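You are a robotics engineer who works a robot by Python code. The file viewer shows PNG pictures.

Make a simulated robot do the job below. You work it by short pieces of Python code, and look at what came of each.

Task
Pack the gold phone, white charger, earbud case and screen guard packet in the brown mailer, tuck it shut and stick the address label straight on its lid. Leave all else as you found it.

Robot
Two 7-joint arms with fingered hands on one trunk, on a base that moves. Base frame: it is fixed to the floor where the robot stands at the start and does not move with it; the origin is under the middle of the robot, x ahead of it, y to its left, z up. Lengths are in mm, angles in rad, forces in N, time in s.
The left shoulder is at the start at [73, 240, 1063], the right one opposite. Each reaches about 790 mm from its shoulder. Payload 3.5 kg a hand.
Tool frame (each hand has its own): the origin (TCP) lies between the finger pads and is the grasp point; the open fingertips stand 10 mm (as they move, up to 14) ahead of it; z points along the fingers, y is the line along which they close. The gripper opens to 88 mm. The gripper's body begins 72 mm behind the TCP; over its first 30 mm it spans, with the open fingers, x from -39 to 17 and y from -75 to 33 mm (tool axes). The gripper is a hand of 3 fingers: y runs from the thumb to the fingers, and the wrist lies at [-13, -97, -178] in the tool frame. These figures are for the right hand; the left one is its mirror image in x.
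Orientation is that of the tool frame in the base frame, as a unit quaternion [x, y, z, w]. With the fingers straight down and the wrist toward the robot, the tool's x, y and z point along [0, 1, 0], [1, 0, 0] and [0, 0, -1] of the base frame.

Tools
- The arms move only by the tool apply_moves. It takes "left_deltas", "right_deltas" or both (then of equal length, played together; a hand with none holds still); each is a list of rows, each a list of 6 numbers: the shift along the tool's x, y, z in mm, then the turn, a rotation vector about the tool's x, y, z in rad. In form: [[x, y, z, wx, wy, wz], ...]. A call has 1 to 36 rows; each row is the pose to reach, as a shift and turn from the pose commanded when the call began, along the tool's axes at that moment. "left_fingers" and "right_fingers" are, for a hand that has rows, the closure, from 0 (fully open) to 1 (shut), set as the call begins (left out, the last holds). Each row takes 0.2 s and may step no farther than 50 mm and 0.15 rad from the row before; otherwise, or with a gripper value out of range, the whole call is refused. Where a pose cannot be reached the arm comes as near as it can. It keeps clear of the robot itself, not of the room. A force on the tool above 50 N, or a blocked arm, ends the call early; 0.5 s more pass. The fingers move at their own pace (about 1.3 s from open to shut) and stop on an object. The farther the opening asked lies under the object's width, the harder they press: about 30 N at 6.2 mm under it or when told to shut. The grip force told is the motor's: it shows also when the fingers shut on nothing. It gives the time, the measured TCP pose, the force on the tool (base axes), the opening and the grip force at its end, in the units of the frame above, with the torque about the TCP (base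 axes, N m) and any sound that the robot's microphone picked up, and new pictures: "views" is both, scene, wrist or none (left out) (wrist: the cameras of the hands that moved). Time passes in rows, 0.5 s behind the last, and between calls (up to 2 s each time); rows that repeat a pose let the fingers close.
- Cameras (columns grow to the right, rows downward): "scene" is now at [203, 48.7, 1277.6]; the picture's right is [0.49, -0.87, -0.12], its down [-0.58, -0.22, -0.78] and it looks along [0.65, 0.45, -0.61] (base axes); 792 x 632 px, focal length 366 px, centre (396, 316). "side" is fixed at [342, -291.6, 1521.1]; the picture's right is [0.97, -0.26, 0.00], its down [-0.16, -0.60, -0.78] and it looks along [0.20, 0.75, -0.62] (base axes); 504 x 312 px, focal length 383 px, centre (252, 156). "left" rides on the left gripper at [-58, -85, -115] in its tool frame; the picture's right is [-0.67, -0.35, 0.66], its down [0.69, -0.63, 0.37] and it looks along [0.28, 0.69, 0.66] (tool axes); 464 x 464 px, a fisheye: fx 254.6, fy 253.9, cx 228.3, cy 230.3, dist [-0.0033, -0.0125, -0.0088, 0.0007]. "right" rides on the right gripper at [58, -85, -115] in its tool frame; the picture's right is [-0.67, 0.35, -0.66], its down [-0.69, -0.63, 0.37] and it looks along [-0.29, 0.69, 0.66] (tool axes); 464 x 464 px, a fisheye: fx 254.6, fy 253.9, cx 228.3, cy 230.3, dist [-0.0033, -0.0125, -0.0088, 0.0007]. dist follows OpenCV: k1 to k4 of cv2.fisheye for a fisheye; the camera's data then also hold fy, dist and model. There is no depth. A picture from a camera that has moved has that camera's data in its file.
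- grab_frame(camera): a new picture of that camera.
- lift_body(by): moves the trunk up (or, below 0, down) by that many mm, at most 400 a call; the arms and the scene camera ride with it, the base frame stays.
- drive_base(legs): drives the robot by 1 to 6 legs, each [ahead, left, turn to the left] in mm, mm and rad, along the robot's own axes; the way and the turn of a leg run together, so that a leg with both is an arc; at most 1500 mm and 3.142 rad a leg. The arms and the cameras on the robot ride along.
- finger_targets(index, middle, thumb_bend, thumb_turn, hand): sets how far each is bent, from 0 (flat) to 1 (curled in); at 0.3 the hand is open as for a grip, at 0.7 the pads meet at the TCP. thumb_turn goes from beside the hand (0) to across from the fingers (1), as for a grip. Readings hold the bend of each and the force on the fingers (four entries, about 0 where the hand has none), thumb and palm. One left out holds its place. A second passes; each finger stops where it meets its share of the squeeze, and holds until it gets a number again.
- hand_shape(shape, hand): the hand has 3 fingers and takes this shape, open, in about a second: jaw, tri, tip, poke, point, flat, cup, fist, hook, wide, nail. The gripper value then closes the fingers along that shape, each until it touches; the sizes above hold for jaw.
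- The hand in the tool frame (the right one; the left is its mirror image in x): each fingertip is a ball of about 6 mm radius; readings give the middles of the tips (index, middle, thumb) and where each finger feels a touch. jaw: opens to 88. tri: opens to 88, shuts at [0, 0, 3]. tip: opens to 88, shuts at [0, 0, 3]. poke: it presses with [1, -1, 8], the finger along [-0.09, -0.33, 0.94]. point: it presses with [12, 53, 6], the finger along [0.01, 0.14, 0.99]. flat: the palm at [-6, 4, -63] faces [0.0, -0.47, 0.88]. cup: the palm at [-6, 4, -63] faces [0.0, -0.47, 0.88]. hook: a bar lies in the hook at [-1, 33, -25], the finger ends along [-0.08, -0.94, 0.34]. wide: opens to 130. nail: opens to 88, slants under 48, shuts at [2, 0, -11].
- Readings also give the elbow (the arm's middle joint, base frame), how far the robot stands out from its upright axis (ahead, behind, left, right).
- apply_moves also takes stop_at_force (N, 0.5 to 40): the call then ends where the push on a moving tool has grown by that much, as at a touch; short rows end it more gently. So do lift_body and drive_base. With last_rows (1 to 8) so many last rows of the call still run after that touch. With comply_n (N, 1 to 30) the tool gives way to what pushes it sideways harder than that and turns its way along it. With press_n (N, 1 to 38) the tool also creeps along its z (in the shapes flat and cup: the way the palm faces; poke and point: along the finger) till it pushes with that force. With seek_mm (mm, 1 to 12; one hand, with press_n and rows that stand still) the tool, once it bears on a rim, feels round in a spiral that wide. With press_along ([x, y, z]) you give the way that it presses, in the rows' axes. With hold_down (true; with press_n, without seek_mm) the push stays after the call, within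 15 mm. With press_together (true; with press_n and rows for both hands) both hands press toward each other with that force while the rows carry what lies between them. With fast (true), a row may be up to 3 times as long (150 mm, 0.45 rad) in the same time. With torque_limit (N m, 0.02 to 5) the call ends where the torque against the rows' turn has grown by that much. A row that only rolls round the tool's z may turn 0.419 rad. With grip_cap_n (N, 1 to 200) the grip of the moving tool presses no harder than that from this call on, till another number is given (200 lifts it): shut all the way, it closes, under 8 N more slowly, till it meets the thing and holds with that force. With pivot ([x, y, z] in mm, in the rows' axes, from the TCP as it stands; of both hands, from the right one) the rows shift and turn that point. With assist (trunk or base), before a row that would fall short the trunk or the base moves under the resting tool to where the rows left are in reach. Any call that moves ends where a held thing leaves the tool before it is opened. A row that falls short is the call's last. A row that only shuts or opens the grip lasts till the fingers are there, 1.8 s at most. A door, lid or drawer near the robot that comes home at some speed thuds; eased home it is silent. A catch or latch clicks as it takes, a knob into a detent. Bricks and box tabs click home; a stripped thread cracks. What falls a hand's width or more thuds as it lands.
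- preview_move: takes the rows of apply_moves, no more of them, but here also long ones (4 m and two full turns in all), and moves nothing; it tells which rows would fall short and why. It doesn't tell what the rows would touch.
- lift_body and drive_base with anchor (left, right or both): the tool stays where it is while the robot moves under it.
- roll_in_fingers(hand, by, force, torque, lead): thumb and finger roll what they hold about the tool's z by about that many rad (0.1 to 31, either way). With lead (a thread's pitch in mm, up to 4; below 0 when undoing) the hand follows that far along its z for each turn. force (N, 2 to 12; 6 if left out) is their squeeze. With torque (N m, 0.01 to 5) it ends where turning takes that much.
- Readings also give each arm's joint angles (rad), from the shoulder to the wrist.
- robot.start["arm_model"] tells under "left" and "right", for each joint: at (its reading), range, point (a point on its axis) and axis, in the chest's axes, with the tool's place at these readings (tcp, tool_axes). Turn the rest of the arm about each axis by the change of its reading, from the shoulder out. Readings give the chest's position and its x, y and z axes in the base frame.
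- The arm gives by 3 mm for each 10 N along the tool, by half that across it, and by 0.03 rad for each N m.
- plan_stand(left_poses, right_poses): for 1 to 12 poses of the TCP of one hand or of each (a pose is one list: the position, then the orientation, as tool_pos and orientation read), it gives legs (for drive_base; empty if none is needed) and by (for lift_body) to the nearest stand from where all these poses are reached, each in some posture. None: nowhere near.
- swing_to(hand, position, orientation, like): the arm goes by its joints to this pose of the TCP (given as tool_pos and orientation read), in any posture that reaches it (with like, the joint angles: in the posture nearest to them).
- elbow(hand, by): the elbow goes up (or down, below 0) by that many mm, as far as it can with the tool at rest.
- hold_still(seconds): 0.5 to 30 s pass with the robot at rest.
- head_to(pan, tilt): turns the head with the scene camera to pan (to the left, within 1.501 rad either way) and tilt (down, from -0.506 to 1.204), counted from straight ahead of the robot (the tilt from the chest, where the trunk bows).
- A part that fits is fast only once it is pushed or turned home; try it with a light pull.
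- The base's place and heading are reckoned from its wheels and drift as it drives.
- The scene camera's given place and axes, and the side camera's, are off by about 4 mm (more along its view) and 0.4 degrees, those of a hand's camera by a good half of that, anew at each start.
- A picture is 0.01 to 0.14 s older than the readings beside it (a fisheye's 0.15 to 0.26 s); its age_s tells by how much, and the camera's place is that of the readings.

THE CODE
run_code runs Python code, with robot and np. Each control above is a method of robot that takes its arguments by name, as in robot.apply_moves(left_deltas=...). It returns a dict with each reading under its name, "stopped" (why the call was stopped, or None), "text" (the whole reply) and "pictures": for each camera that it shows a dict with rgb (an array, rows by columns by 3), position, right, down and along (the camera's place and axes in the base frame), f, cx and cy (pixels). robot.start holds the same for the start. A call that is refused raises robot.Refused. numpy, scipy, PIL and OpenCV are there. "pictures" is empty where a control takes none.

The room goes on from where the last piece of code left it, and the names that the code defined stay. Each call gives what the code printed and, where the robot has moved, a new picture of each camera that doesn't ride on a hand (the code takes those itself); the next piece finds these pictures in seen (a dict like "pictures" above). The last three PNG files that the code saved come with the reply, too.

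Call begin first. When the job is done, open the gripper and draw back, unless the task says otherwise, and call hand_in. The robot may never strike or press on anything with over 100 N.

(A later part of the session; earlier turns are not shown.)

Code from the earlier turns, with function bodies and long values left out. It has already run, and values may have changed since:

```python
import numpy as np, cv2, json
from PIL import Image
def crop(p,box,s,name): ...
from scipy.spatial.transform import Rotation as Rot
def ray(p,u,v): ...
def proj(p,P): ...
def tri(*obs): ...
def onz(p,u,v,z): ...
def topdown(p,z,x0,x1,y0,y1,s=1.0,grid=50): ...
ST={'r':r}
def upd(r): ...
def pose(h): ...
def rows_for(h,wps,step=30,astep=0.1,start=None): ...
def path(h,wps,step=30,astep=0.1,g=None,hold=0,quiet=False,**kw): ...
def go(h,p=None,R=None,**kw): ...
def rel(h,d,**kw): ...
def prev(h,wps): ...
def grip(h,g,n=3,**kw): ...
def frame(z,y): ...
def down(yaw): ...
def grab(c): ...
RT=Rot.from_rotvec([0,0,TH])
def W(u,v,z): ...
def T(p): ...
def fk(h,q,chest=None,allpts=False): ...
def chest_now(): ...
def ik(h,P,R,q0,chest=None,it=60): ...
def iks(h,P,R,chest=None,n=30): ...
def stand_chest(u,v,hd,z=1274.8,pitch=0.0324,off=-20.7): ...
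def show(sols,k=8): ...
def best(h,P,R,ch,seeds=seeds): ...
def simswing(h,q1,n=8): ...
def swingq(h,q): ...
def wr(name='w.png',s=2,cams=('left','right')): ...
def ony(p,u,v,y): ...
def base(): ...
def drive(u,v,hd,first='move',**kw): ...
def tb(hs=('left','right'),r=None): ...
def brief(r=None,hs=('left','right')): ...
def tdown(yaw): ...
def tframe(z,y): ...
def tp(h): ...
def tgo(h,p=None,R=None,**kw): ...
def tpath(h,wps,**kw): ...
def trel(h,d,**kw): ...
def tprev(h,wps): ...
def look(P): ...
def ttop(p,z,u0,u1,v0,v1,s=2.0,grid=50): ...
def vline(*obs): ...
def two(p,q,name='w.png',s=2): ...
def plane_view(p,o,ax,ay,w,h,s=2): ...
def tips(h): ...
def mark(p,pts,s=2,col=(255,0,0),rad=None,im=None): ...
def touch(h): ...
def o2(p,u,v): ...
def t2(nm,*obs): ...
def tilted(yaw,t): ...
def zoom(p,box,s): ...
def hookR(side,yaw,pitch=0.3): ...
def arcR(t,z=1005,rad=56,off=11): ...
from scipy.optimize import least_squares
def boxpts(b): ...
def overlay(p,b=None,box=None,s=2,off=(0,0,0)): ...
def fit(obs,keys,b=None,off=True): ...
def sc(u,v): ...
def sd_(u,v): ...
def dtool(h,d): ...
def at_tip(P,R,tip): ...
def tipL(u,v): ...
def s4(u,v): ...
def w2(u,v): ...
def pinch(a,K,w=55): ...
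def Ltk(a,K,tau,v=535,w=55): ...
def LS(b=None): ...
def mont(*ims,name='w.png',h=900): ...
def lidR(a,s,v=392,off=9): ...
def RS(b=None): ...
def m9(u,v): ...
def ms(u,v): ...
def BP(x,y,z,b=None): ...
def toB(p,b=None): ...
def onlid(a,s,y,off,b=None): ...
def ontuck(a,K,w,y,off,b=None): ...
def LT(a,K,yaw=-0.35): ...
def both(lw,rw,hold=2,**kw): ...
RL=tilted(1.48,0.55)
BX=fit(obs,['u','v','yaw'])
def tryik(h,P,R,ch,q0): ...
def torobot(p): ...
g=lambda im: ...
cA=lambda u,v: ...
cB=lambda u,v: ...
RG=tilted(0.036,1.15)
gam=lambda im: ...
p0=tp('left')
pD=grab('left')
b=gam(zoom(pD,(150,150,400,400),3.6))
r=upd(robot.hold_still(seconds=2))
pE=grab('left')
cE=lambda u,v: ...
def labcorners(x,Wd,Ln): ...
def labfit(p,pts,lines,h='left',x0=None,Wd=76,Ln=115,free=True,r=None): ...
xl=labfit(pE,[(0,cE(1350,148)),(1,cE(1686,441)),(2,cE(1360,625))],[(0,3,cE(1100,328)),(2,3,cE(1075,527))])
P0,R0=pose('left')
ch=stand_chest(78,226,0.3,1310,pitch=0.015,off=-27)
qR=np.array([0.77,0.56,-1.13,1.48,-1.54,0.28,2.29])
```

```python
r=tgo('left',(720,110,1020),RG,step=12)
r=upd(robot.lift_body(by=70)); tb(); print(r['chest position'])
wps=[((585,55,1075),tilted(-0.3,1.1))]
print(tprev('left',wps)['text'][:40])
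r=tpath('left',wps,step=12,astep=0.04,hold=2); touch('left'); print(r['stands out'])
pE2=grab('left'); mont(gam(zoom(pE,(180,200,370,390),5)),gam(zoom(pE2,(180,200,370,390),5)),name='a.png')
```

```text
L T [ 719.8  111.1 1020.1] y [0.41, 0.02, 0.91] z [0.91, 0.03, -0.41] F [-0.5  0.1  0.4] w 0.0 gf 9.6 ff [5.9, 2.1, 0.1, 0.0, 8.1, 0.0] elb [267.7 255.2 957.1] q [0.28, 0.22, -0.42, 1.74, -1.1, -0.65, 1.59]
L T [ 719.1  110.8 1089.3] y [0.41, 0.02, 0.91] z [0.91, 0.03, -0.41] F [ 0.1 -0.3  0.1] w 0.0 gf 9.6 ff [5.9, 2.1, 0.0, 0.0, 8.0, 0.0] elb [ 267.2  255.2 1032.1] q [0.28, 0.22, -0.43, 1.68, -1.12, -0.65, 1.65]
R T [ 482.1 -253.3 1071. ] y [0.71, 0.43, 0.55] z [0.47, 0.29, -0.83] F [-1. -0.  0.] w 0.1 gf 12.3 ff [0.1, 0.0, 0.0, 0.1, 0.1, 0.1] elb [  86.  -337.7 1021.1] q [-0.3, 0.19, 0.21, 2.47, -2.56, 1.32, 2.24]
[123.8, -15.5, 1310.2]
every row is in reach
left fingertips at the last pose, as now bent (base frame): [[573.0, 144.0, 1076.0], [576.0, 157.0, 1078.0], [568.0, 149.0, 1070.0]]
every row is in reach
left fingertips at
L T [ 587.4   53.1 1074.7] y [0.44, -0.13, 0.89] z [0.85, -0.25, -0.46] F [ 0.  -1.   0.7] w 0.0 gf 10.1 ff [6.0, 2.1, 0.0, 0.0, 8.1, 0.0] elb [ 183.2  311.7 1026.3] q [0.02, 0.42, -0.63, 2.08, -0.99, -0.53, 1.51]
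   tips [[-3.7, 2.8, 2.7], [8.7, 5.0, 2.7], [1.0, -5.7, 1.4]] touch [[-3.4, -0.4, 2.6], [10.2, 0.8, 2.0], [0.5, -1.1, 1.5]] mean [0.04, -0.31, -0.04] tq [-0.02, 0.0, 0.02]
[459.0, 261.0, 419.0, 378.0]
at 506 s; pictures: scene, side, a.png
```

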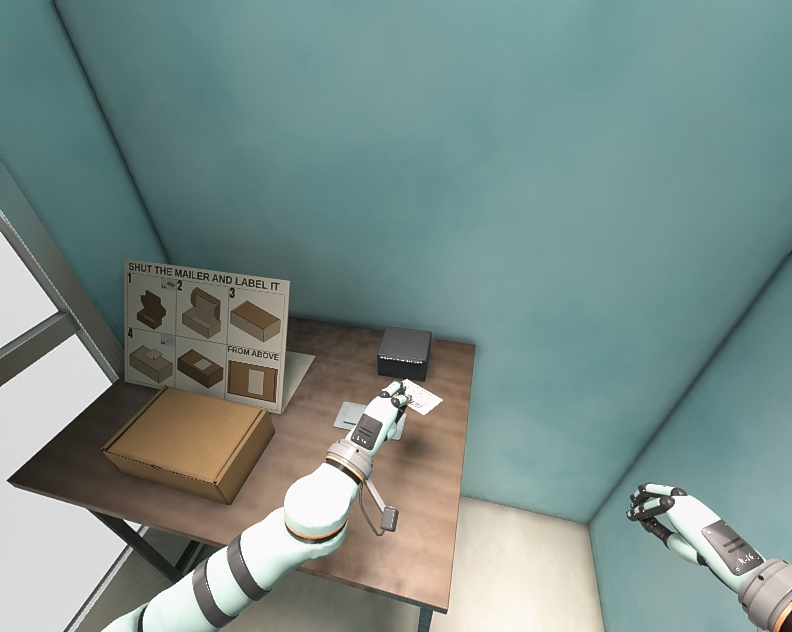

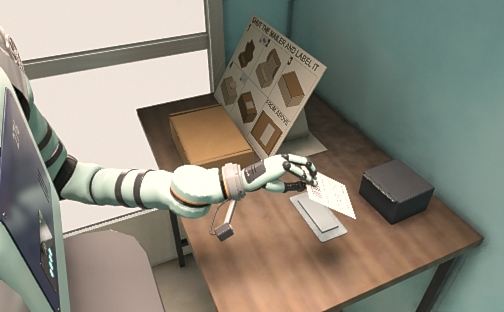

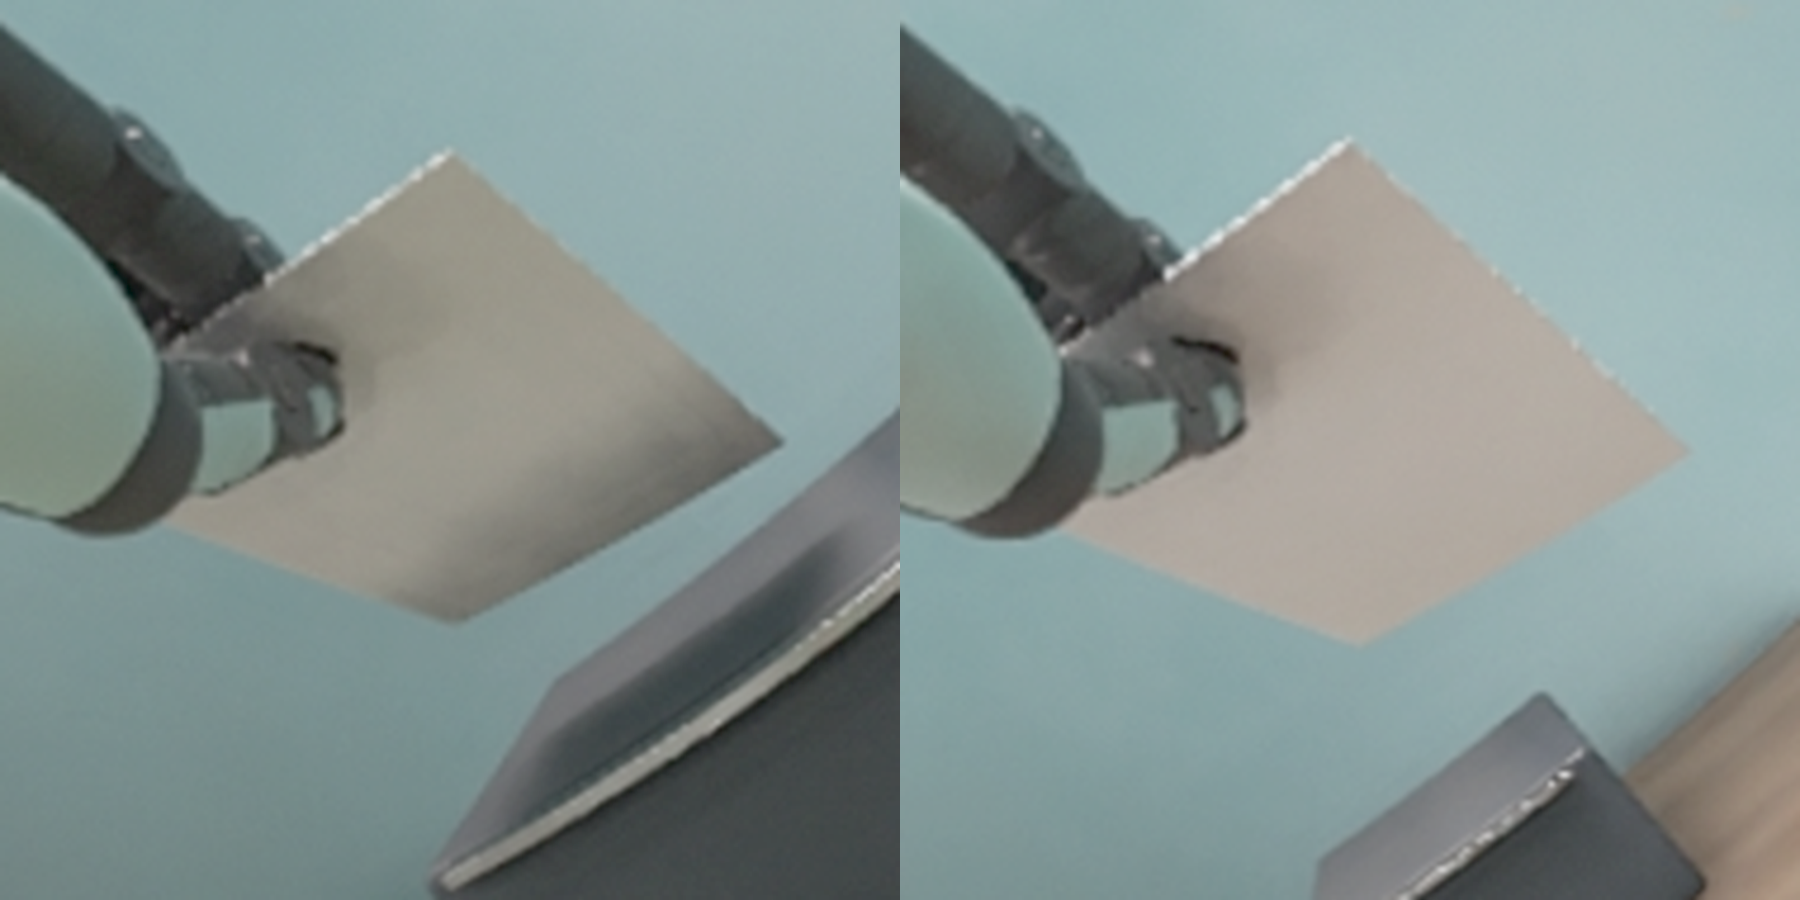

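```python
r=drive(88,226,0.3); touch('left')
ps=look((540,450,940))
pE3=grab('left'); mont(gam(zoom(pE3,(180,200,370,390),5)),pE3['rgb'],name='a.png')
```

```text
base [87.51, 229.67, 0.3] dt 5.0 [459.0, 251.0, 419.0, 378.0]
L T [ 484.8  442.5 1074. ] y [0.46, -0.0, 0.89] z [0.89, 0.0, -0.46] F [0.9 0.6 0.1] w 0.0 gf 10.1 ff [5.6, 1.8, 0.0, 0.0, 7.4, 0.0] elb [  22.2  571.6 1028.2] q [0.02, 0.42, -0.63, 2.08, -0.99, -0.53, 1.51]
R T [ 474.1  119.7 1071.6] y [0.55, 0.62, 0.55] z [0.36, 0.42, -0.83] F [0.2 0.2 0.2] w 0.1 gf 12.2 ff [0.1, 0.0, 0.1, 0.0, 0.0, 0.1] elb [ 121.5  -74.9 1023. ] q [-0.3, 0.19, 0.21, 2.48, -2.56, 1.32, 2.24]
   tips [[-3.6, 2.7, 2.8], [8.7, 5.0, 2.7], [0.7, -4.9, 1.2]] touch [[-2.5, -1.3, 3.0], [10.7, 0.6, 2.1], [0.2, -1.3, 2.1]] mean None tq [-0.02, 0.0, 0.0]
at 513 s; pictures: scene, side, a.png
```

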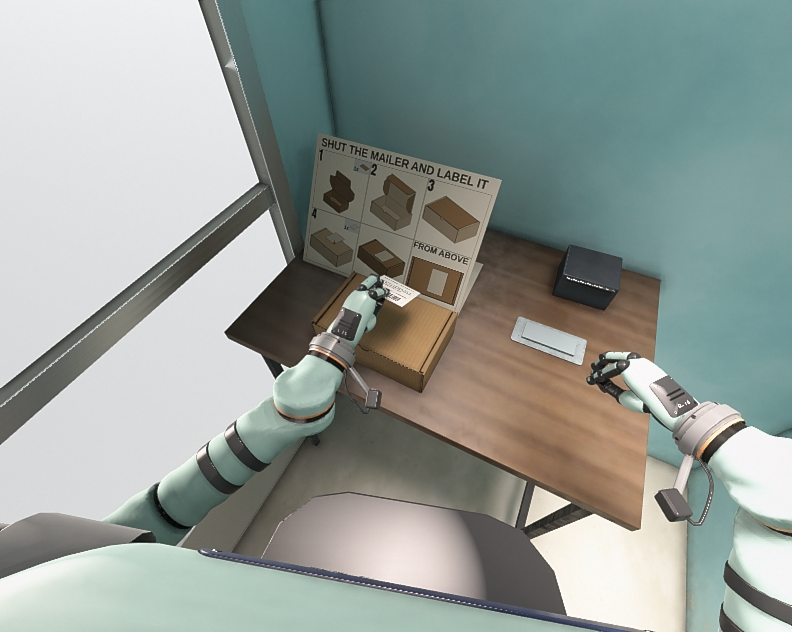

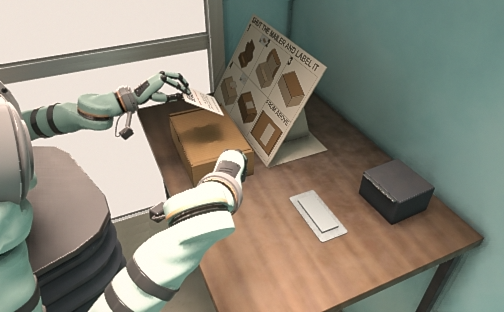

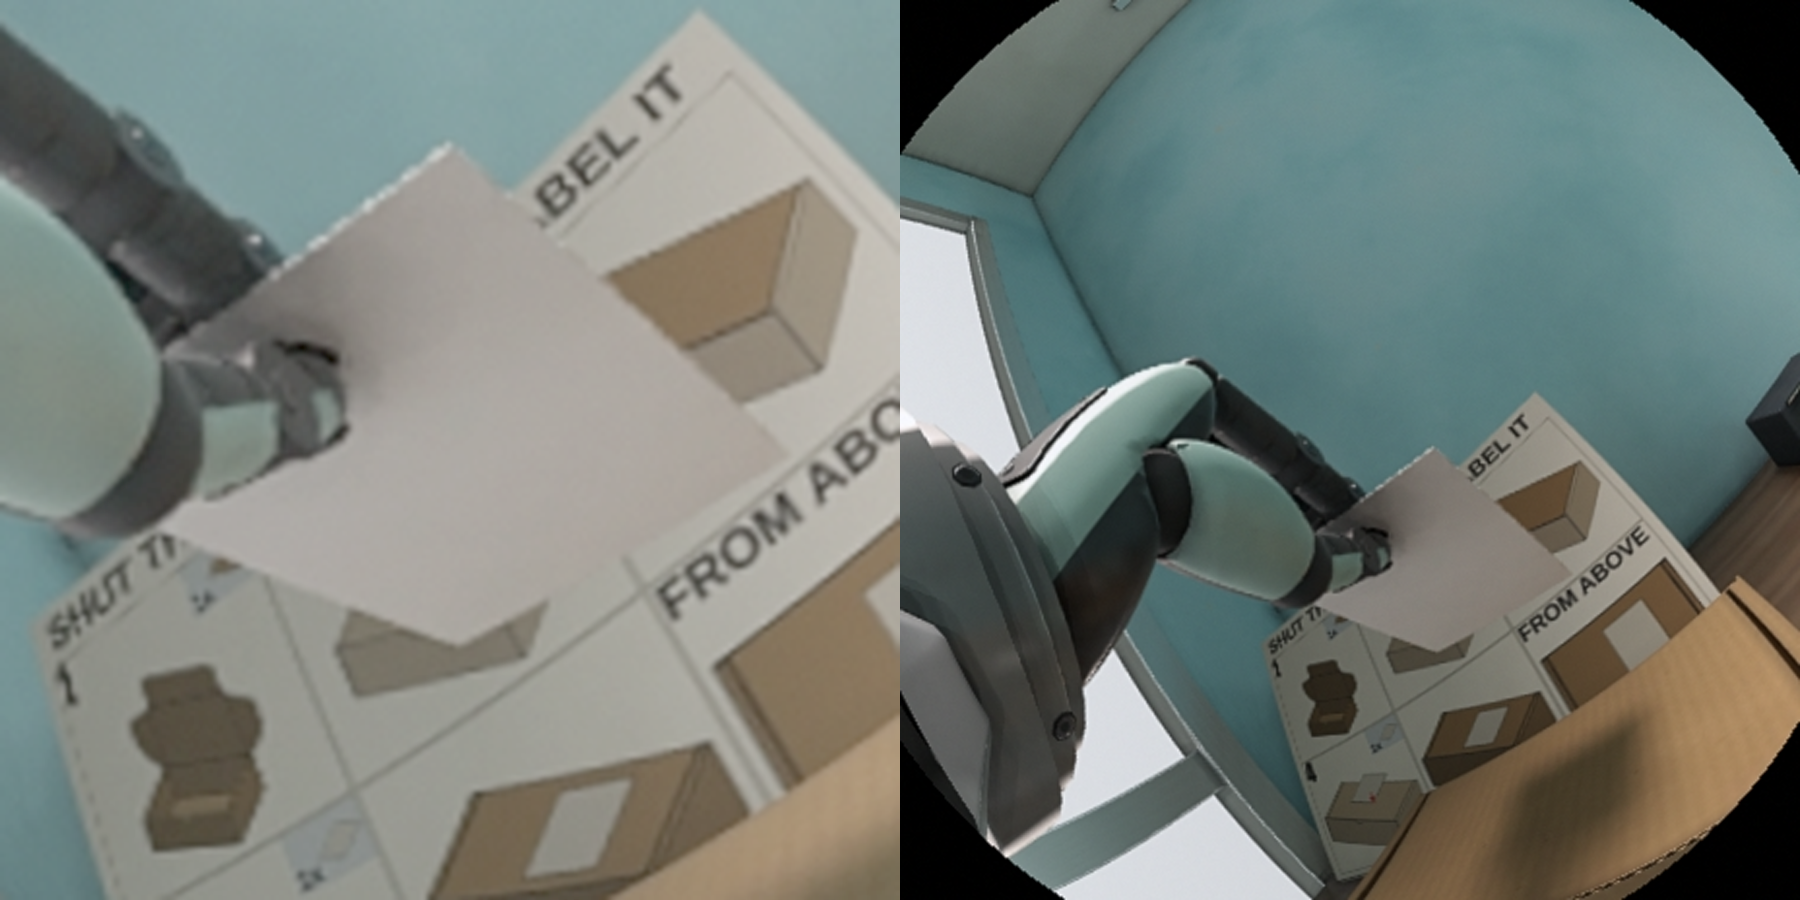

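```python
xl=labfit(pE3,[(0,cE(450,141)),(1,cE(790,457)),(2,cE(460,647))],[(0,3,cE(200,325)),(2,3,cE(172,534))],x0=xl,Wd=75,Ln=115.3)
def hand_for(xl,far,yaw,pitch):
    # label axes in T: x=left, y=normal, z=along
    Rl=tilted(yaw,np.pi/2-pitch)          # base-frame rotation with tool-like axes
    Rh=Rl*Rot.from_rotvec(xl[3:6]).inv()
    ft=xl[:3]+Rot.from_rotvec(xl[3:6]).apply([0,0,xl[7]])
    return T(W(*far)-Rh.apply(ft)),Rh
BX=dict(BX,u=615,v=469,yaw=-0.02)
P,Rh=hand_for(xl,BP(-19,-20,30),BX['yaw'],np.radians(32)); print(P,np.round((RT.inv()*Rh).as_matrix().T,2))
print(tprev('left',[(P,Rh)])['text'][:40]); print(tprev('right',[((520,250,1060),tilted(1.2,0.55)),((560,345,1010),RL)])['text'][:40])
```

```text
[-0.688, 2.344, -15.274, 0.154, 0.048, 0.136, 74.487, 114.506] [ 0.2  0.   0.1  0.1  0.1 -0.2 -0.2  0.4 -0.2 -0.3 -0.2]
[ 511.6  450.9 1014.5] [[-0.   1.  -0.1]
 [ 0.4  0.1  0.9]
 [ 0.9 -0.1 -0.4]]
every row is in reach
left fingertips at the last pose, as now bent (base frame): [[435.0, 525.0, 1016.0], [434.0, 538.0, 1017.0], [430.0, 528.0, 1009.0]]
every row is in reach
left fingertips at
every row is in reach
right fingertips at the last pose, as now bent (base frame): [[493.0, 431.0, 1007.0], [505.0, 438.0, 1009.0], [500.0, 432.0, 1009.0]]
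every row is in reach
right fingertips a
at 515 s; pictures: scene, side
```

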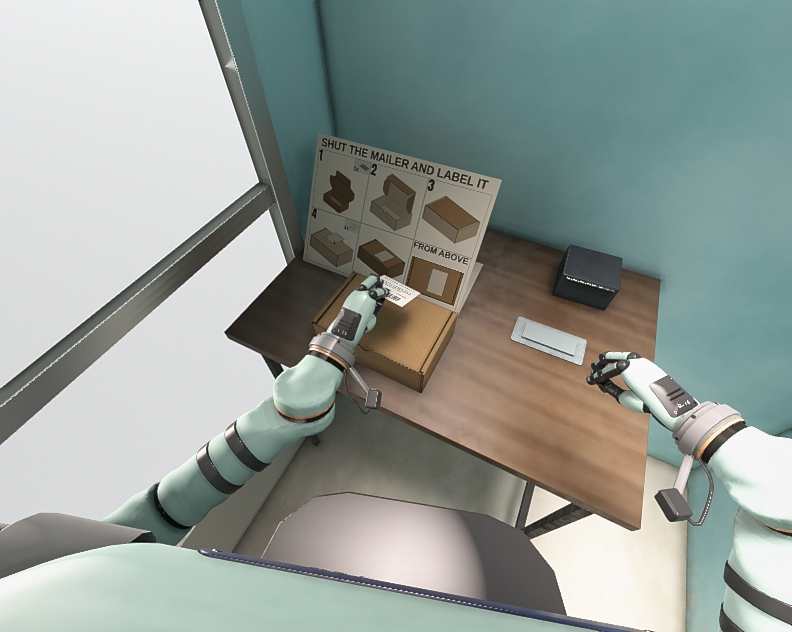

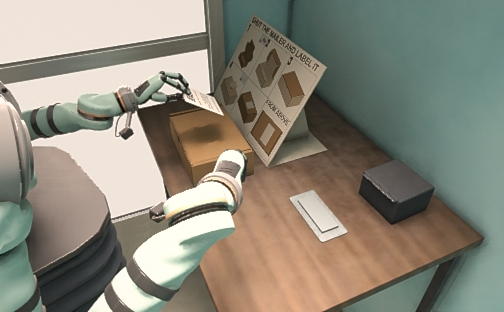

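```python
r=tpath('right',[((520,250,1060),tilted(1.2,0.55)),((575,345,1020),RL)],step=28)
r=tpath('left',[(P,Rh)],step=8,astep=0.03,hold=3); tb(); touch('left')
pl=grab('left');pr=grab('right');ps=grab('scene')
Image.fromarray(np.hstack([zoom(pl,(0,0,464,464),2),zoom(pr,(0,0,464,464),2)])).save('a.png')
Image.fromarray(zoom(ps,(290,240,490,400),6)).save('b.png')
```

```text
R T [ 575.7  346.6 1019.3] y [0.08, 0.85, 0.52] z [0.05, 0.52, -0.85] F [-0.1  0.5 -0.1] w 0.1 gf 11.8 ff [0.0, 0.0, 0.1, 0.1, 0.0, 0.1] elb [ 337.4    9.2 1052.8] q [0.46, 0.2, -0.19, 1.53, -2.28, 1.28, 1.86]
L T [ 509.2  450.8 1015. ] y [0.39, 0.13, 0.91] z [0.92, -0.05, -0.39] F [ 1.  -0.2 -0.5] w 0.0 gf 10.2 ff [5.4, 2.3, 0.0, 0.0, 7.6, 0.0] elb [  39.4  555.7 1022. ] q [0.05, 0.35, -0.64, 1.76, -1.68, -0.55, 2.35]
L T [ 509.2  450.8 1015. ] y [0.39, 0.13, 0.91] z [0.92, -0.05, -0.39] F [ 1.  -0.2 -0.5] w 0.0 gf 10.2 ff [5.4, 2.3, 0.0, 0.0, 7.6, 0.0] elb [  39.4  555.7 1022. ] q [0.05, 0.35, -0.64, 1.76, -1.68, -0.55, 2.35]
R T [ 575.6  346.4 1018.9] y [0.08, 0.85, 0.52] z [0.05, 0.52, -0.85] F [-0.5 -0.2 -0.7] w 0.1 gf 11.5 ff [0.0, 0.0, 0.0, 0.0, 0.0, 0.0] elb [ 337.4    9.2 1052.8] q [0.46, 0.2, -0.19, 1.53, -2.28, 1.28, 1.85]
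   tips [[-5.0, 3.2, 3.3], [8.7, 5.0, 2.7], [0.0, -4.0, 2.7]] touch [[-5.1, 0.0, 2.9], [9.4, 1.1, 1.6], [-0.8, -0.2, 3.0]] mean [-0.22, 0.11, -0.17] tq [0.0, 0.0, 0.0]
at 523 s; pictures: scene, side, a.png, b.png
```

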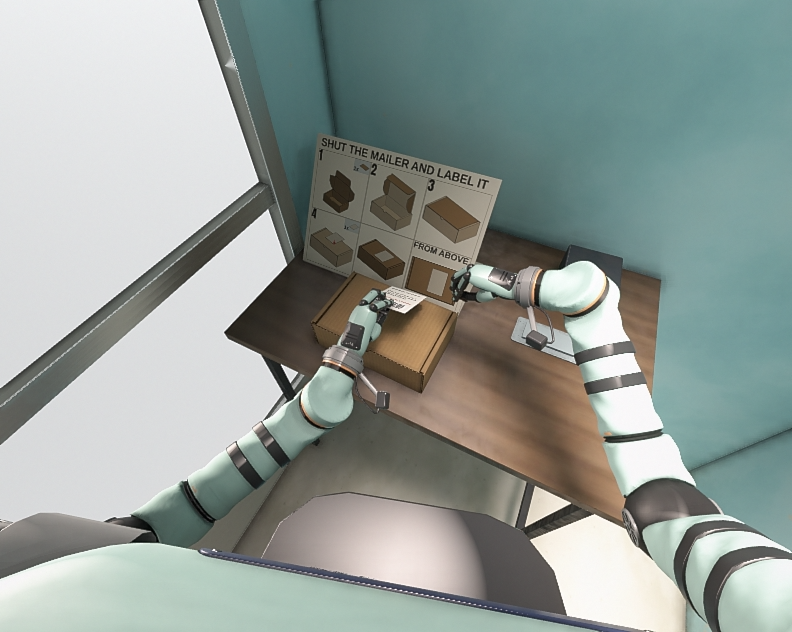

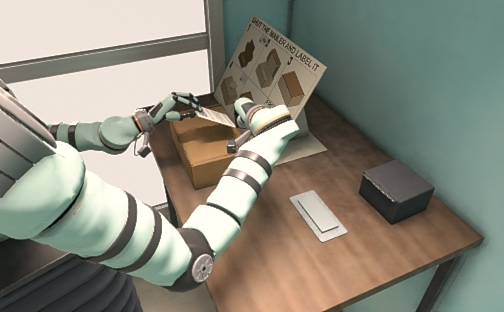

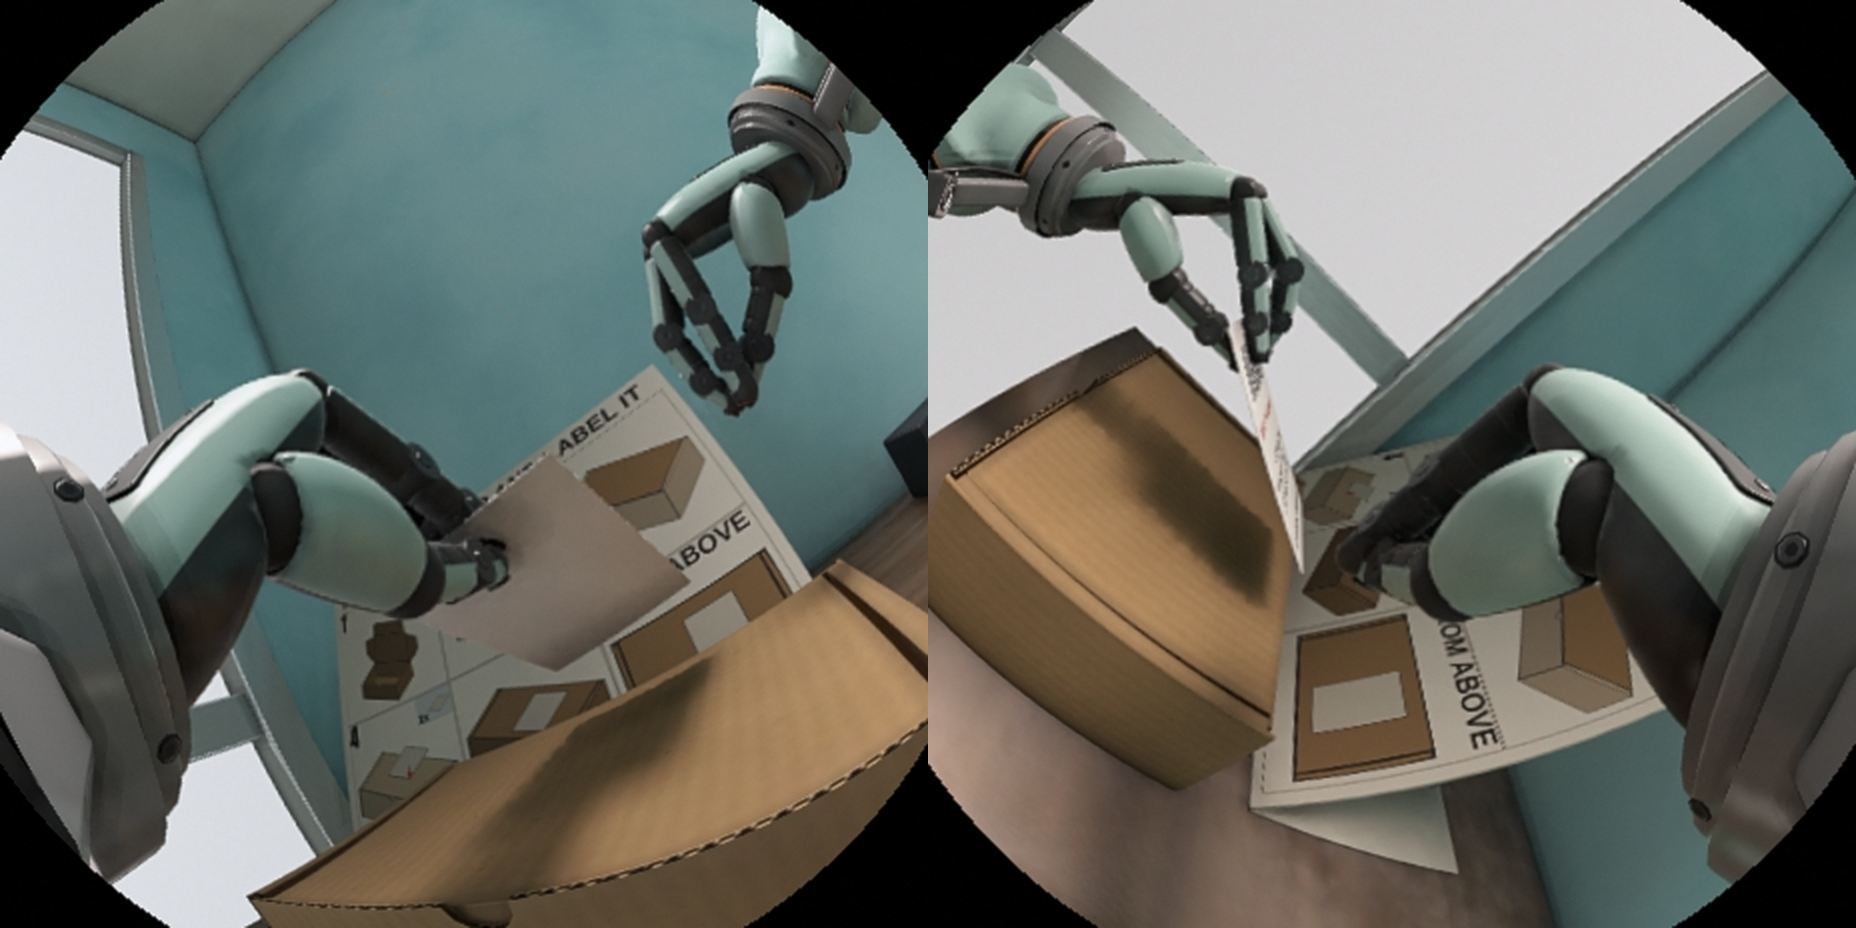

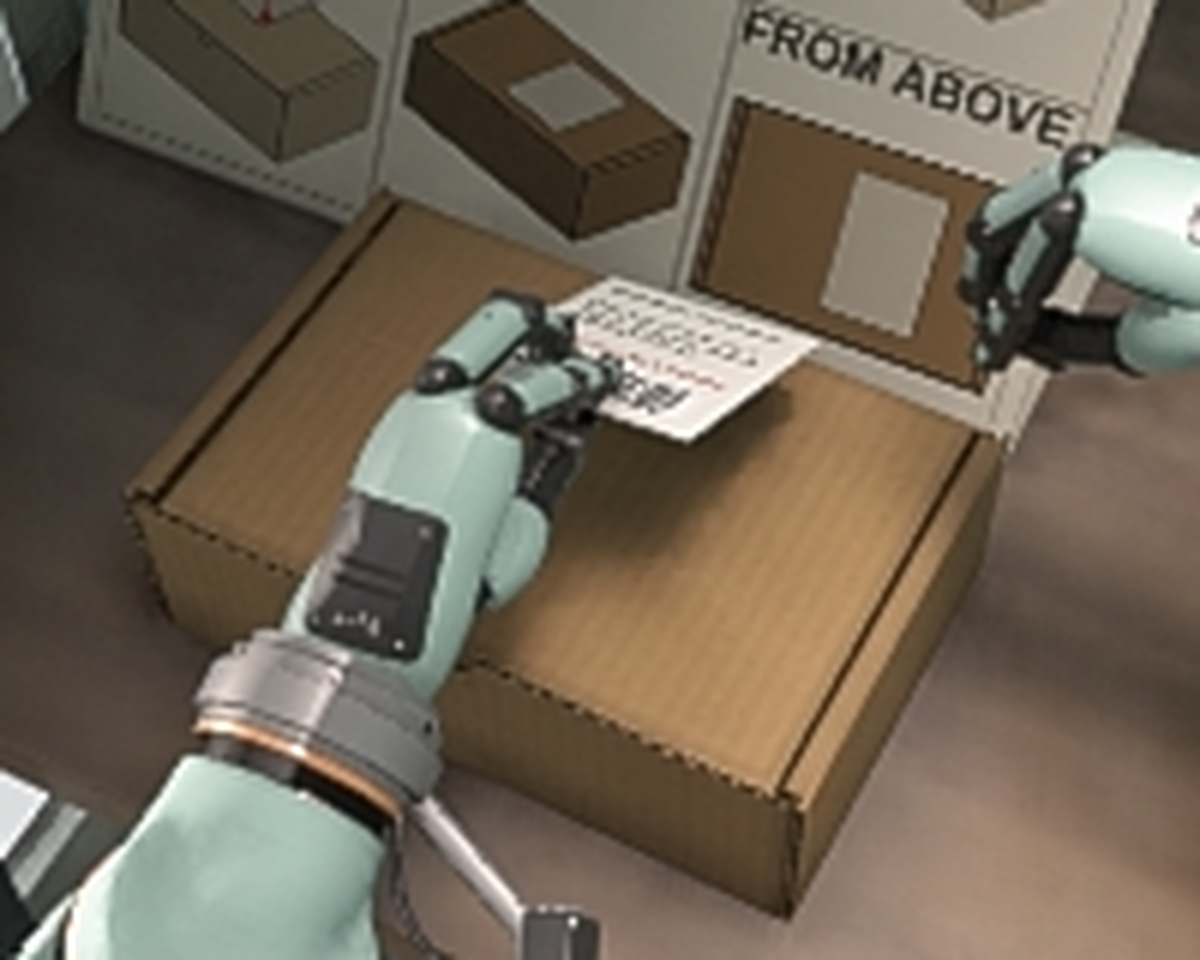

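```python
cS=lambda u,v:(290+u/6-.5,240+v/6-.5)
def jfit(obs,b,l0):
    cams=[]
    for o in obs:
        if not any(o[0] is c for c in cams): cams.append(o[0])
    def model(x):
        bb=dict(b,u=x[0],v=x[1],yaw=x[2],z=x[3]); P=boxpts(bb)
        R=Rot.from_euler('ZYX',[x[7],x[8],x[9]])   # yaw, pitch (far end down), roll ; in box frame
        for nm,c in dict(lFR=(0,-37.5,0),lFL=(0,37.5,0),lNR=(-x[10],-37.5,0),lNL=(-x[10],37.5,0)).items(): P[nm]=BP(*(x[4:7]+R.apply(c)),bb)
        return bb,P
    def f(x):
        bb,P=model(x); res=[]
        for p,nm,u,v in obs:
            i=[j for j,c in enumerate(cams) if c is p][0]; d=x[11+3*i:14+3*i]
            if isinstance(nm,tuple):
                o,dd=ray(p,u,v); n=np.cross(W(*(P[nm[0]]+d))-o,W(*(P[nm[1]]+d))-o); n/=np.linalg.norm(n); res.append(p['f']*n@dd)
            else: res+=list(proj(p,W(*(P[nm]+d)))-np.array([u,v]))
        for i,c in enumerate(cams): res+=list(x[11+3*i:14+3*i]/(1.5 if c.get('model') else 8))
        res.append((x[10]-115)/2)
        return np.array(res)
    s=least_squares(f,np.r_[b['u'],b['v'],b['yaw'],b['z'],l0,115,np.zeros(3*len(cams))]); x=s.x
    print('box',np.round(x[:4],3).tolist(),'label far mid',np.round(x[4:7],1).tolist(),'yaw,pitch,roll deg',np.round(np.degrees(x[7:10]),1).tolist(),'len',x[10].round(1),'rms',np.sqrt(np.mean(s.fun**2)).round(2),'offs',np.round(x[11:],1))
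    return model(x)[0],x[4:10],model(x)[1]
obs=[(pl,'FL',*w2(248,897)),(pl,'BR',*w2(839,560)),(pl,('FL','FR'),*w2(920,722)),(pl,('FL','FR'),*w2(600,880)),(pl,'lNR',*w2(549,455)),(pl,'lFR',*w2(690,580)),(pl,'lFL',*w2(556,671)),(pl,('lFL','lNL'),*w2(425,623)),(pl,('lNR','lNL'),*w2(486,501)),
     (pr,'FR',*w2(946,478)),(pr,'FL',*w2(1162,347)),(pr,'BR',*w2(1271,735)),(pr,'BRb',*w2(1178,790)),(pr,'lFR',*w2(1302,576)),(pr,'lNR',*w2(1229,327)),
     (ps,'FL',*cS(124,494)),(ps,'FR',*cS(803,808)),(ps,'FRb',*cS(792,917)),(ps,'BR',*cS(1004,444)),(ps,'BL',*cS(385,188)),(ps,'lNR',*cS(690,441)),(ps,'lFR',*cS(823,341)),(ps,'lFL',*cS(615,276))]
B4,lp,PP=jfit(obs,BX,[-19,-20,30,0,0.56,0])
xl=labfit(pl,[(0,w2(549,455)),(1,w2(690,580)),(2,w2(556,671))],[(0,3,w2(486,501)),(2,3,w2(425,623))],x0=xl,Wd=75,Ln=115.3)
P0,R0=pose('left'); print([np.round(toB(T(P0+R0.apply(c)),B4),1) for c in labcorners(xl,xl[6],xl[7])])
```

```text
box [616.472, 466.535, -0.037, 931.613] label far mid [-19.4, -22.4, 32.6] yaw,pitch,roll deg [-0.0, 31.0, -3.5] len 113.3 rms 0.76 offs [-0.5  1.7 -0.7  0.5 -1.8  0.8 -0.3  4.3 -0.5]
[-1.708, 1.506, -12.888, 0.127, 0.037, 0.079, 74.585, 114.025] [-0.4 -1.   0.1  0.7 -0.1 -0.8  1.   0.5 -0.2 -0.3 -0.3]
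[array([-116.4,  -58.2,   92.1]), array([-18.1, -57.6,  34.3]), array([-20.9,  16.8,  30.2]), array([-119.2,   16.3,   88. ])]
at 523 s; pictures: none, as the robot has not moved
```

```python
BX=B4
def onv(p,u,v,vv):
    o,d=ray(p,u,v); o=T(o); d=RT.inv().apply(d); return o+d*(vv-o[1])/d[1]
tl=tp('left')
for c in [(1232,370),(1197,335),(1149,292),(1135,262),(1120,230),(1060,238)]:
    print(c,np.round(onv(pr,*w2(*c),447)-tl,1))
P,Rh=hand_for(xl,BP(-19.5,-18,7),BX['yaw'],np.radians(31)); print(P,np.round((RT.inv()*Rh).as_matrix().T,2).tolist())
r=tpath('left',[(P,Rh)],step=5,astep=0.02,hold=2)
r=tpath('right',[(BP(-40,-75,60),tilted(1.4,0.55))],step=15,hold=1)
pl=grab('left');pr=grab('right');ps=grab('scene')
Image.fromarray(np.hstack([zoom(pl,(0,0,464,464),2),zoom(pr,(0,0,464,464),2)])).save('a.png')
Image.fromarray(zoom(ps,(290,240,490,400),6)).save('b.png')
```

```text
(1232, 370) [  4.2  -3.8 -12.4]
(1197, 335) [-19.1  -3.8 -11.8]
(1149, 292) [-50.1  -3.8 -13.1]
(1135, 262) [-65.1  -3.8  -7.6]
(1120, 230) [-81.7  -3.8  -1.8]
(1060, 238) [-105.2   -3.8  -25.1]
[509.9 453.6 990.7] [[0.03, 1.0, -0.09], [0.4, 0.07, 0.91], [0.91, -0.07, -0.4]]
L T [510.5 453.8 990.2] y [0.4, 0.06, 0.91] z [0.91, -0.07, -0.4] F [-0.3 -0.1  0.1] w 0.0 gf 10.2 ff [6.1, 1.8, 0.0, 0.1, 7.9, 0.0] elb [  45.2  575.7 1027.5] q [0.09, 0.41, -0.7, 1.68, -1.76, -0.6, 2.48]
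R T [573.9 392.5 991.5] y [0.14, 0.84, 0.52] z [0.09, 0.51, -0.86] F [ 1.  -0.6  1.1] w 0.1 gf 12.2 ff [0.0, 0.1, 0.0, 0.0, 0.0, 0.0] elb [ 348.4   19.6 1062.4] q [0.51, 0.21, -0.39, 1.44, -2.23, 0.97, 2.05]
at 528 s; pictures: scene, side, a.png, b.png
```

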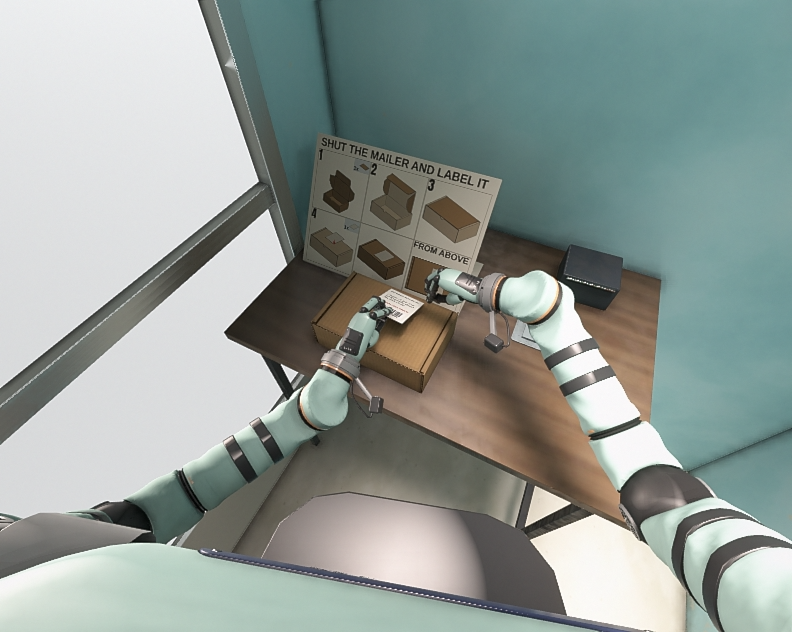

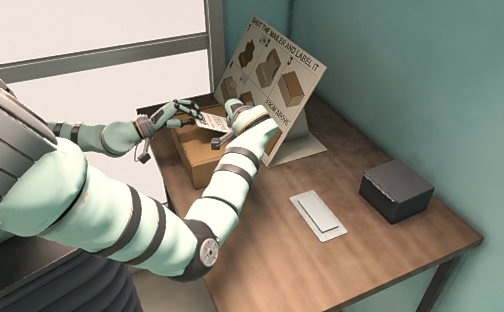

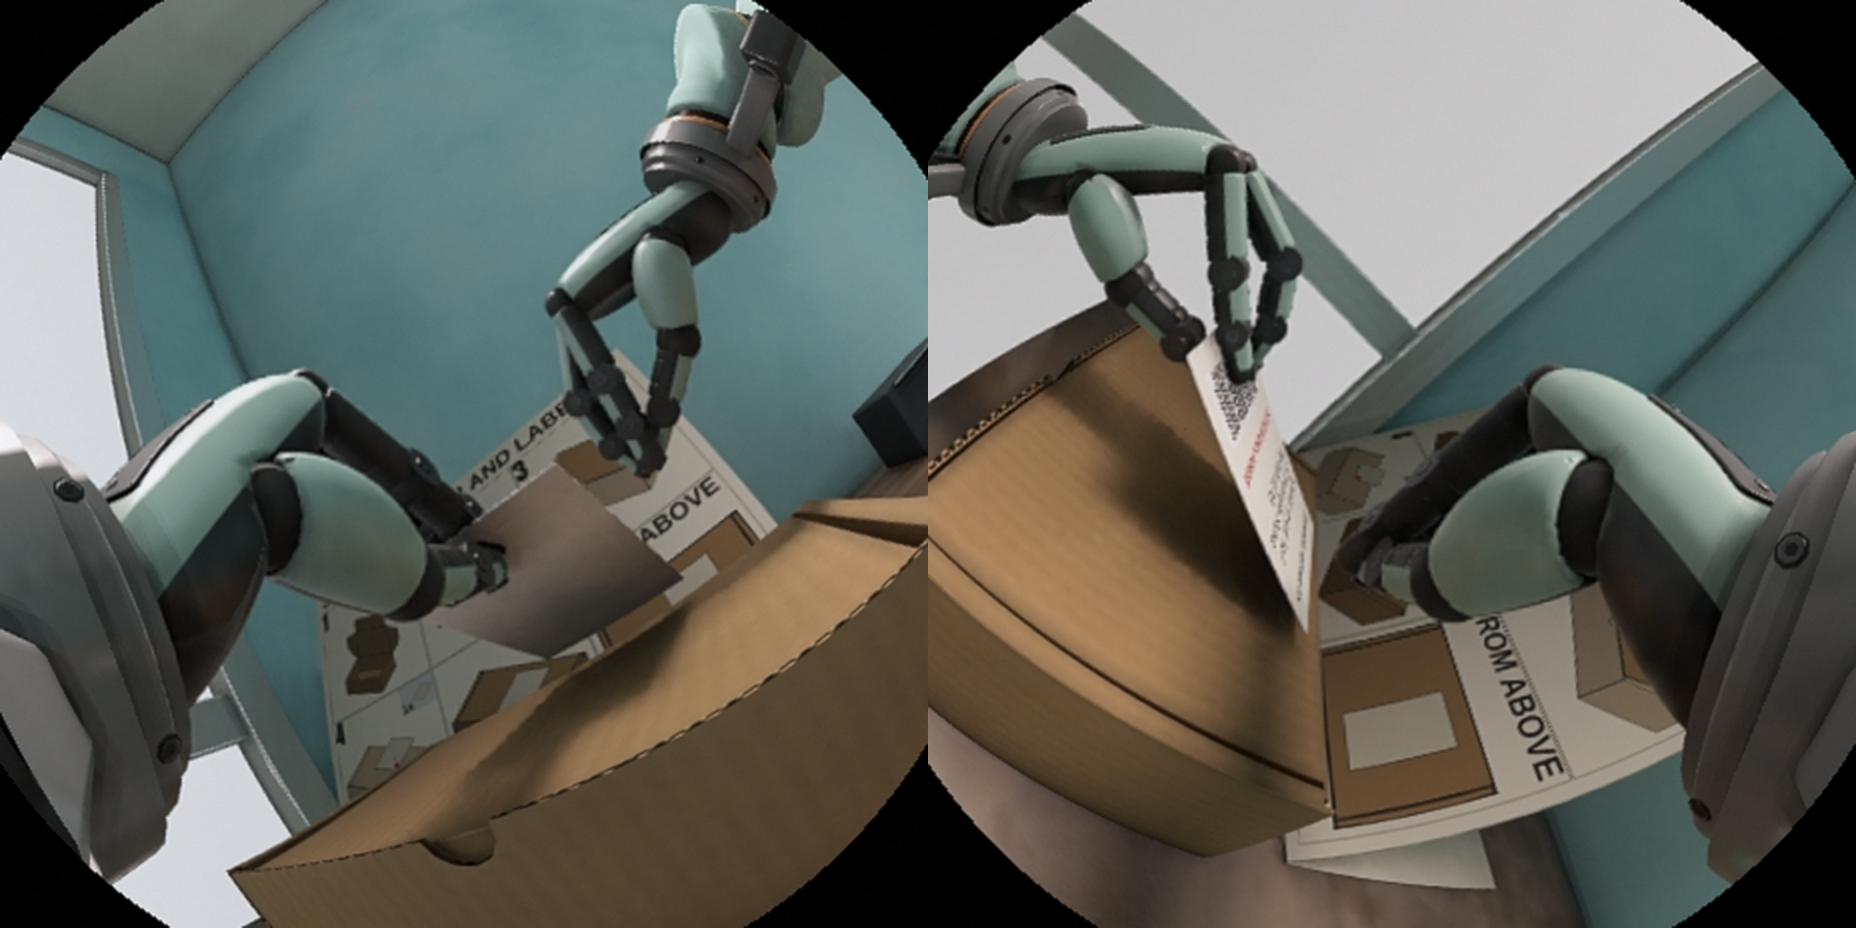

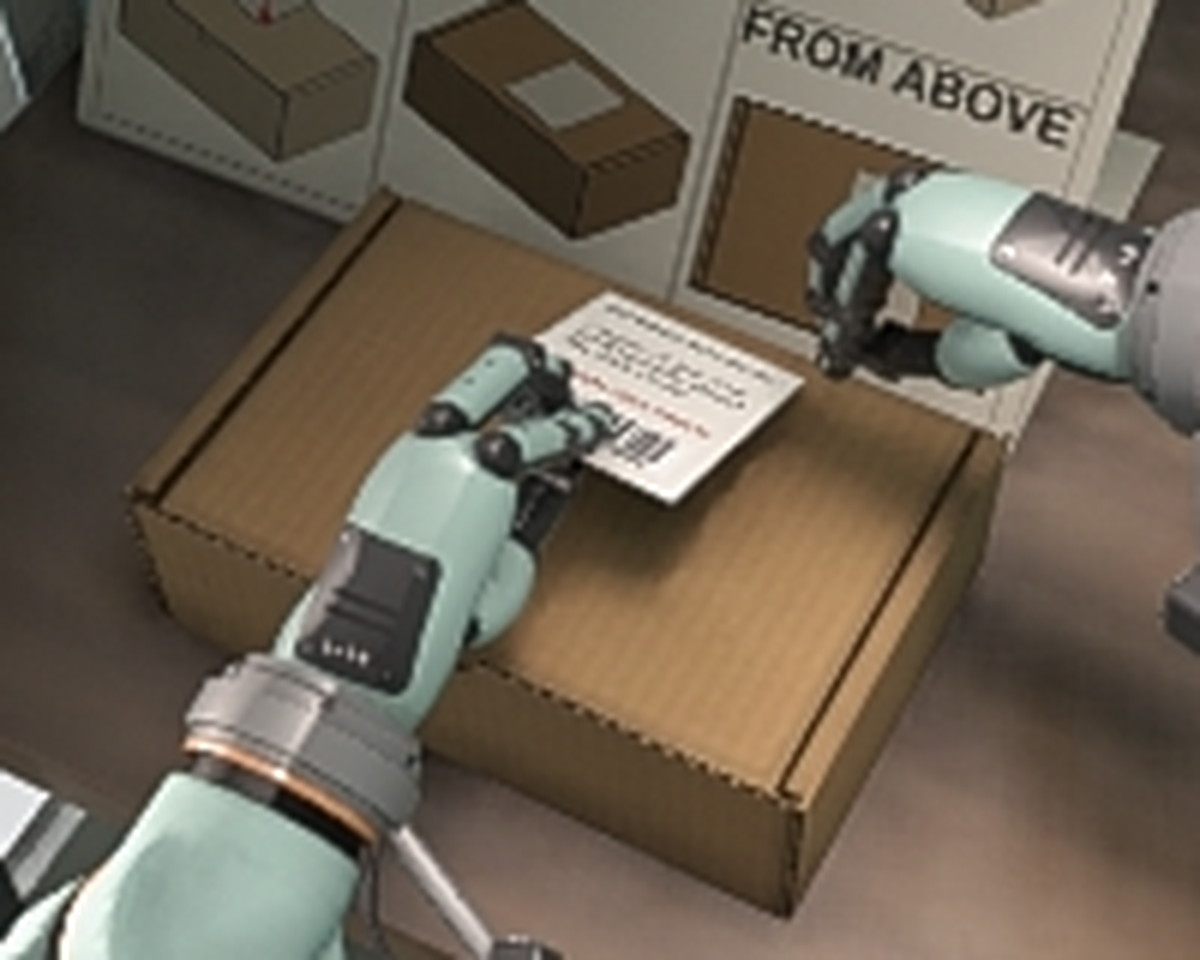

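```python
obs=[(pl,'FL',*w2(229,871)),(pl,'BR',*w2(808,501)),(pl,('FL','FR'),*w2(920,549)),(pl,('FL','FR'),*w2(600,776)),(pl,'lNR',*w2(554,463)),(pl,'lFR',*w2(683,579)),(pl,'lFL',*w2(551,657)),(pl,('lFL','lNL'),*w2(445,628)),(pl,('lNR','lNL'),*w2(480,515)),
     (pr,'BR',*w2(1330,812)),(pr,'BRb',*w2(1210,857)),(pr,('FL','FR'),*w2(1100,341)),(pr,'lFR',*w2(1307,634)),(pr,'lNR',*w2(1186,356)),
     (ps,'FL',*cS(124,494)),(ps,'FR',*cS(803,808)),(ps,'FRb',*cS(792,917)),(ps,'BR',*cS(1004,444)),(ps,'BL',*cS(385,188)),(ps,'lNR',*cS(673,505)),(ps,'lFR',*cS(805,380)),(ps,'lFL',*cS(606,292))]
B4,lp,PP=jfit(obs,BX,lp)
xl=labfit(pl,[(0,w2(554,463)),(1,w2(683,579)),(2,w2(551,657))],[(0,3,w2(480,515)),(2,3,w2(445,628))],x0=xl,Wd=75,Ln=114.5)
P0,R0=pose('left'); print([np.round(toB(T(P0+R0.apply(c)),B4),1) for c in labcorners(xl,xl[6],xl[7])]); touch('left')
```

```text
box [616.959, 466.941, -0.031, 931.793] label far mid [-16.7, -17.8, 12.2] yaw,pitch,roll deg [0.4, 27.9, 3.8] len 114.5 rms 0.93 offs [-0.1  2.   0.2  0.1 -2.1 -0.2 -0.9  4.6 -0.8]
[-1.525, 0.441, -15.681, 0.055, 0.05, 0.129, 73.929, 117.469] [-0.2 -0.1  0.5 -0.3 -0.6  0.3  0.4 -0.2 -0.2 -0.7  0.7]
[array([-120.6,  -54.1,   63.5]), array([-15.8, -52.5,  10.5]), array([-14.9,  21.3,  14.5]), array([-119.7,   19.8,   67.5])]
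   tips [[-4.4, 3.3, 4.5], [8.7, 5.0, 2.7], [0.0, -4.0, 2.7]] touch [[-3.7, -1.2, 2.4], [9.8, 1.1, 1.6], [0.3, -1.1, 3.2]] mean None tq [-0.01, 0.02, 0.01]
at 528 s; pictures: none, as the robot has not moved
```

```python
BX=B4; tl=toB(tp('left')); print(tl)
yl=tl[1]-2
def arc(th): th=np.radians(th); return BP(-19.5-100*np.cos(th),yl,-0.7+100*np.sin(th))
r=tpath('left',[(arc(th),Rh,n) for th,n in [(31,3),(28,3),(25,2),(22,2),(19,2)]],hold=3,stop_at_force=4); tb(('left',)); touch('left'); print(toB(tp('left')))
pl=grab('left');pr=grab('right');ps=grab('scene')
Image.fromarray(np.hstack([zoom(pl,(0,0,464,464),2),zoom(pr,(0,0,464,464),2)])).save('a.png')
Image.fromarray(zoom(ps,(290,240,490,400),6)).save('b.png')
```

```text
[-105.9  -16.2   58.7]
L T [502.8 452.4 964.4] y [0.4, 0.06, 0.91] z [0.91, -0.07, -0.4] F [-0.7 -0.9 -0.2] w 0.0 gf 9.4 ff [6.8, 1.6, 0.0, 0.0, 8.2, 0.0] elb [  45.1  574.3 1029.8] q [0.1, 0.42, -0.75, 1.6, -1.81, -0.7, 2.62]
L T [502.8 452.4 964.4] y [0.4, 0.06, 0.91] z [0.91, -0.07, -0.4] F [-0.7 -0.9 -0.2] w 0.0 gf 9.4 ff [6.8, 1.6, 0.0, 0.0, 8.2, 0.0] elb [  45.1  574.3 1029.8] q [0.1, 0.42, -0.75, 1.6, -1.81, -0.7, 2.62]
   tips [[-3.9, 1.2, 3.8], [8.7, 5.0, 2.7], [0.0, -4.0, 2.7]] touch [[-4.5, -0.5, 3.6], [9.8, 1.7, 2.2], [-0.6, -1.4, 0.7]] mean [-0.09, 0.06, 0.34] tq [-0.02, -0.02, 0.01]
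[-113.6  -18.    32.6]
at 533 s; pictures: scene, side, a.png, b.png
```

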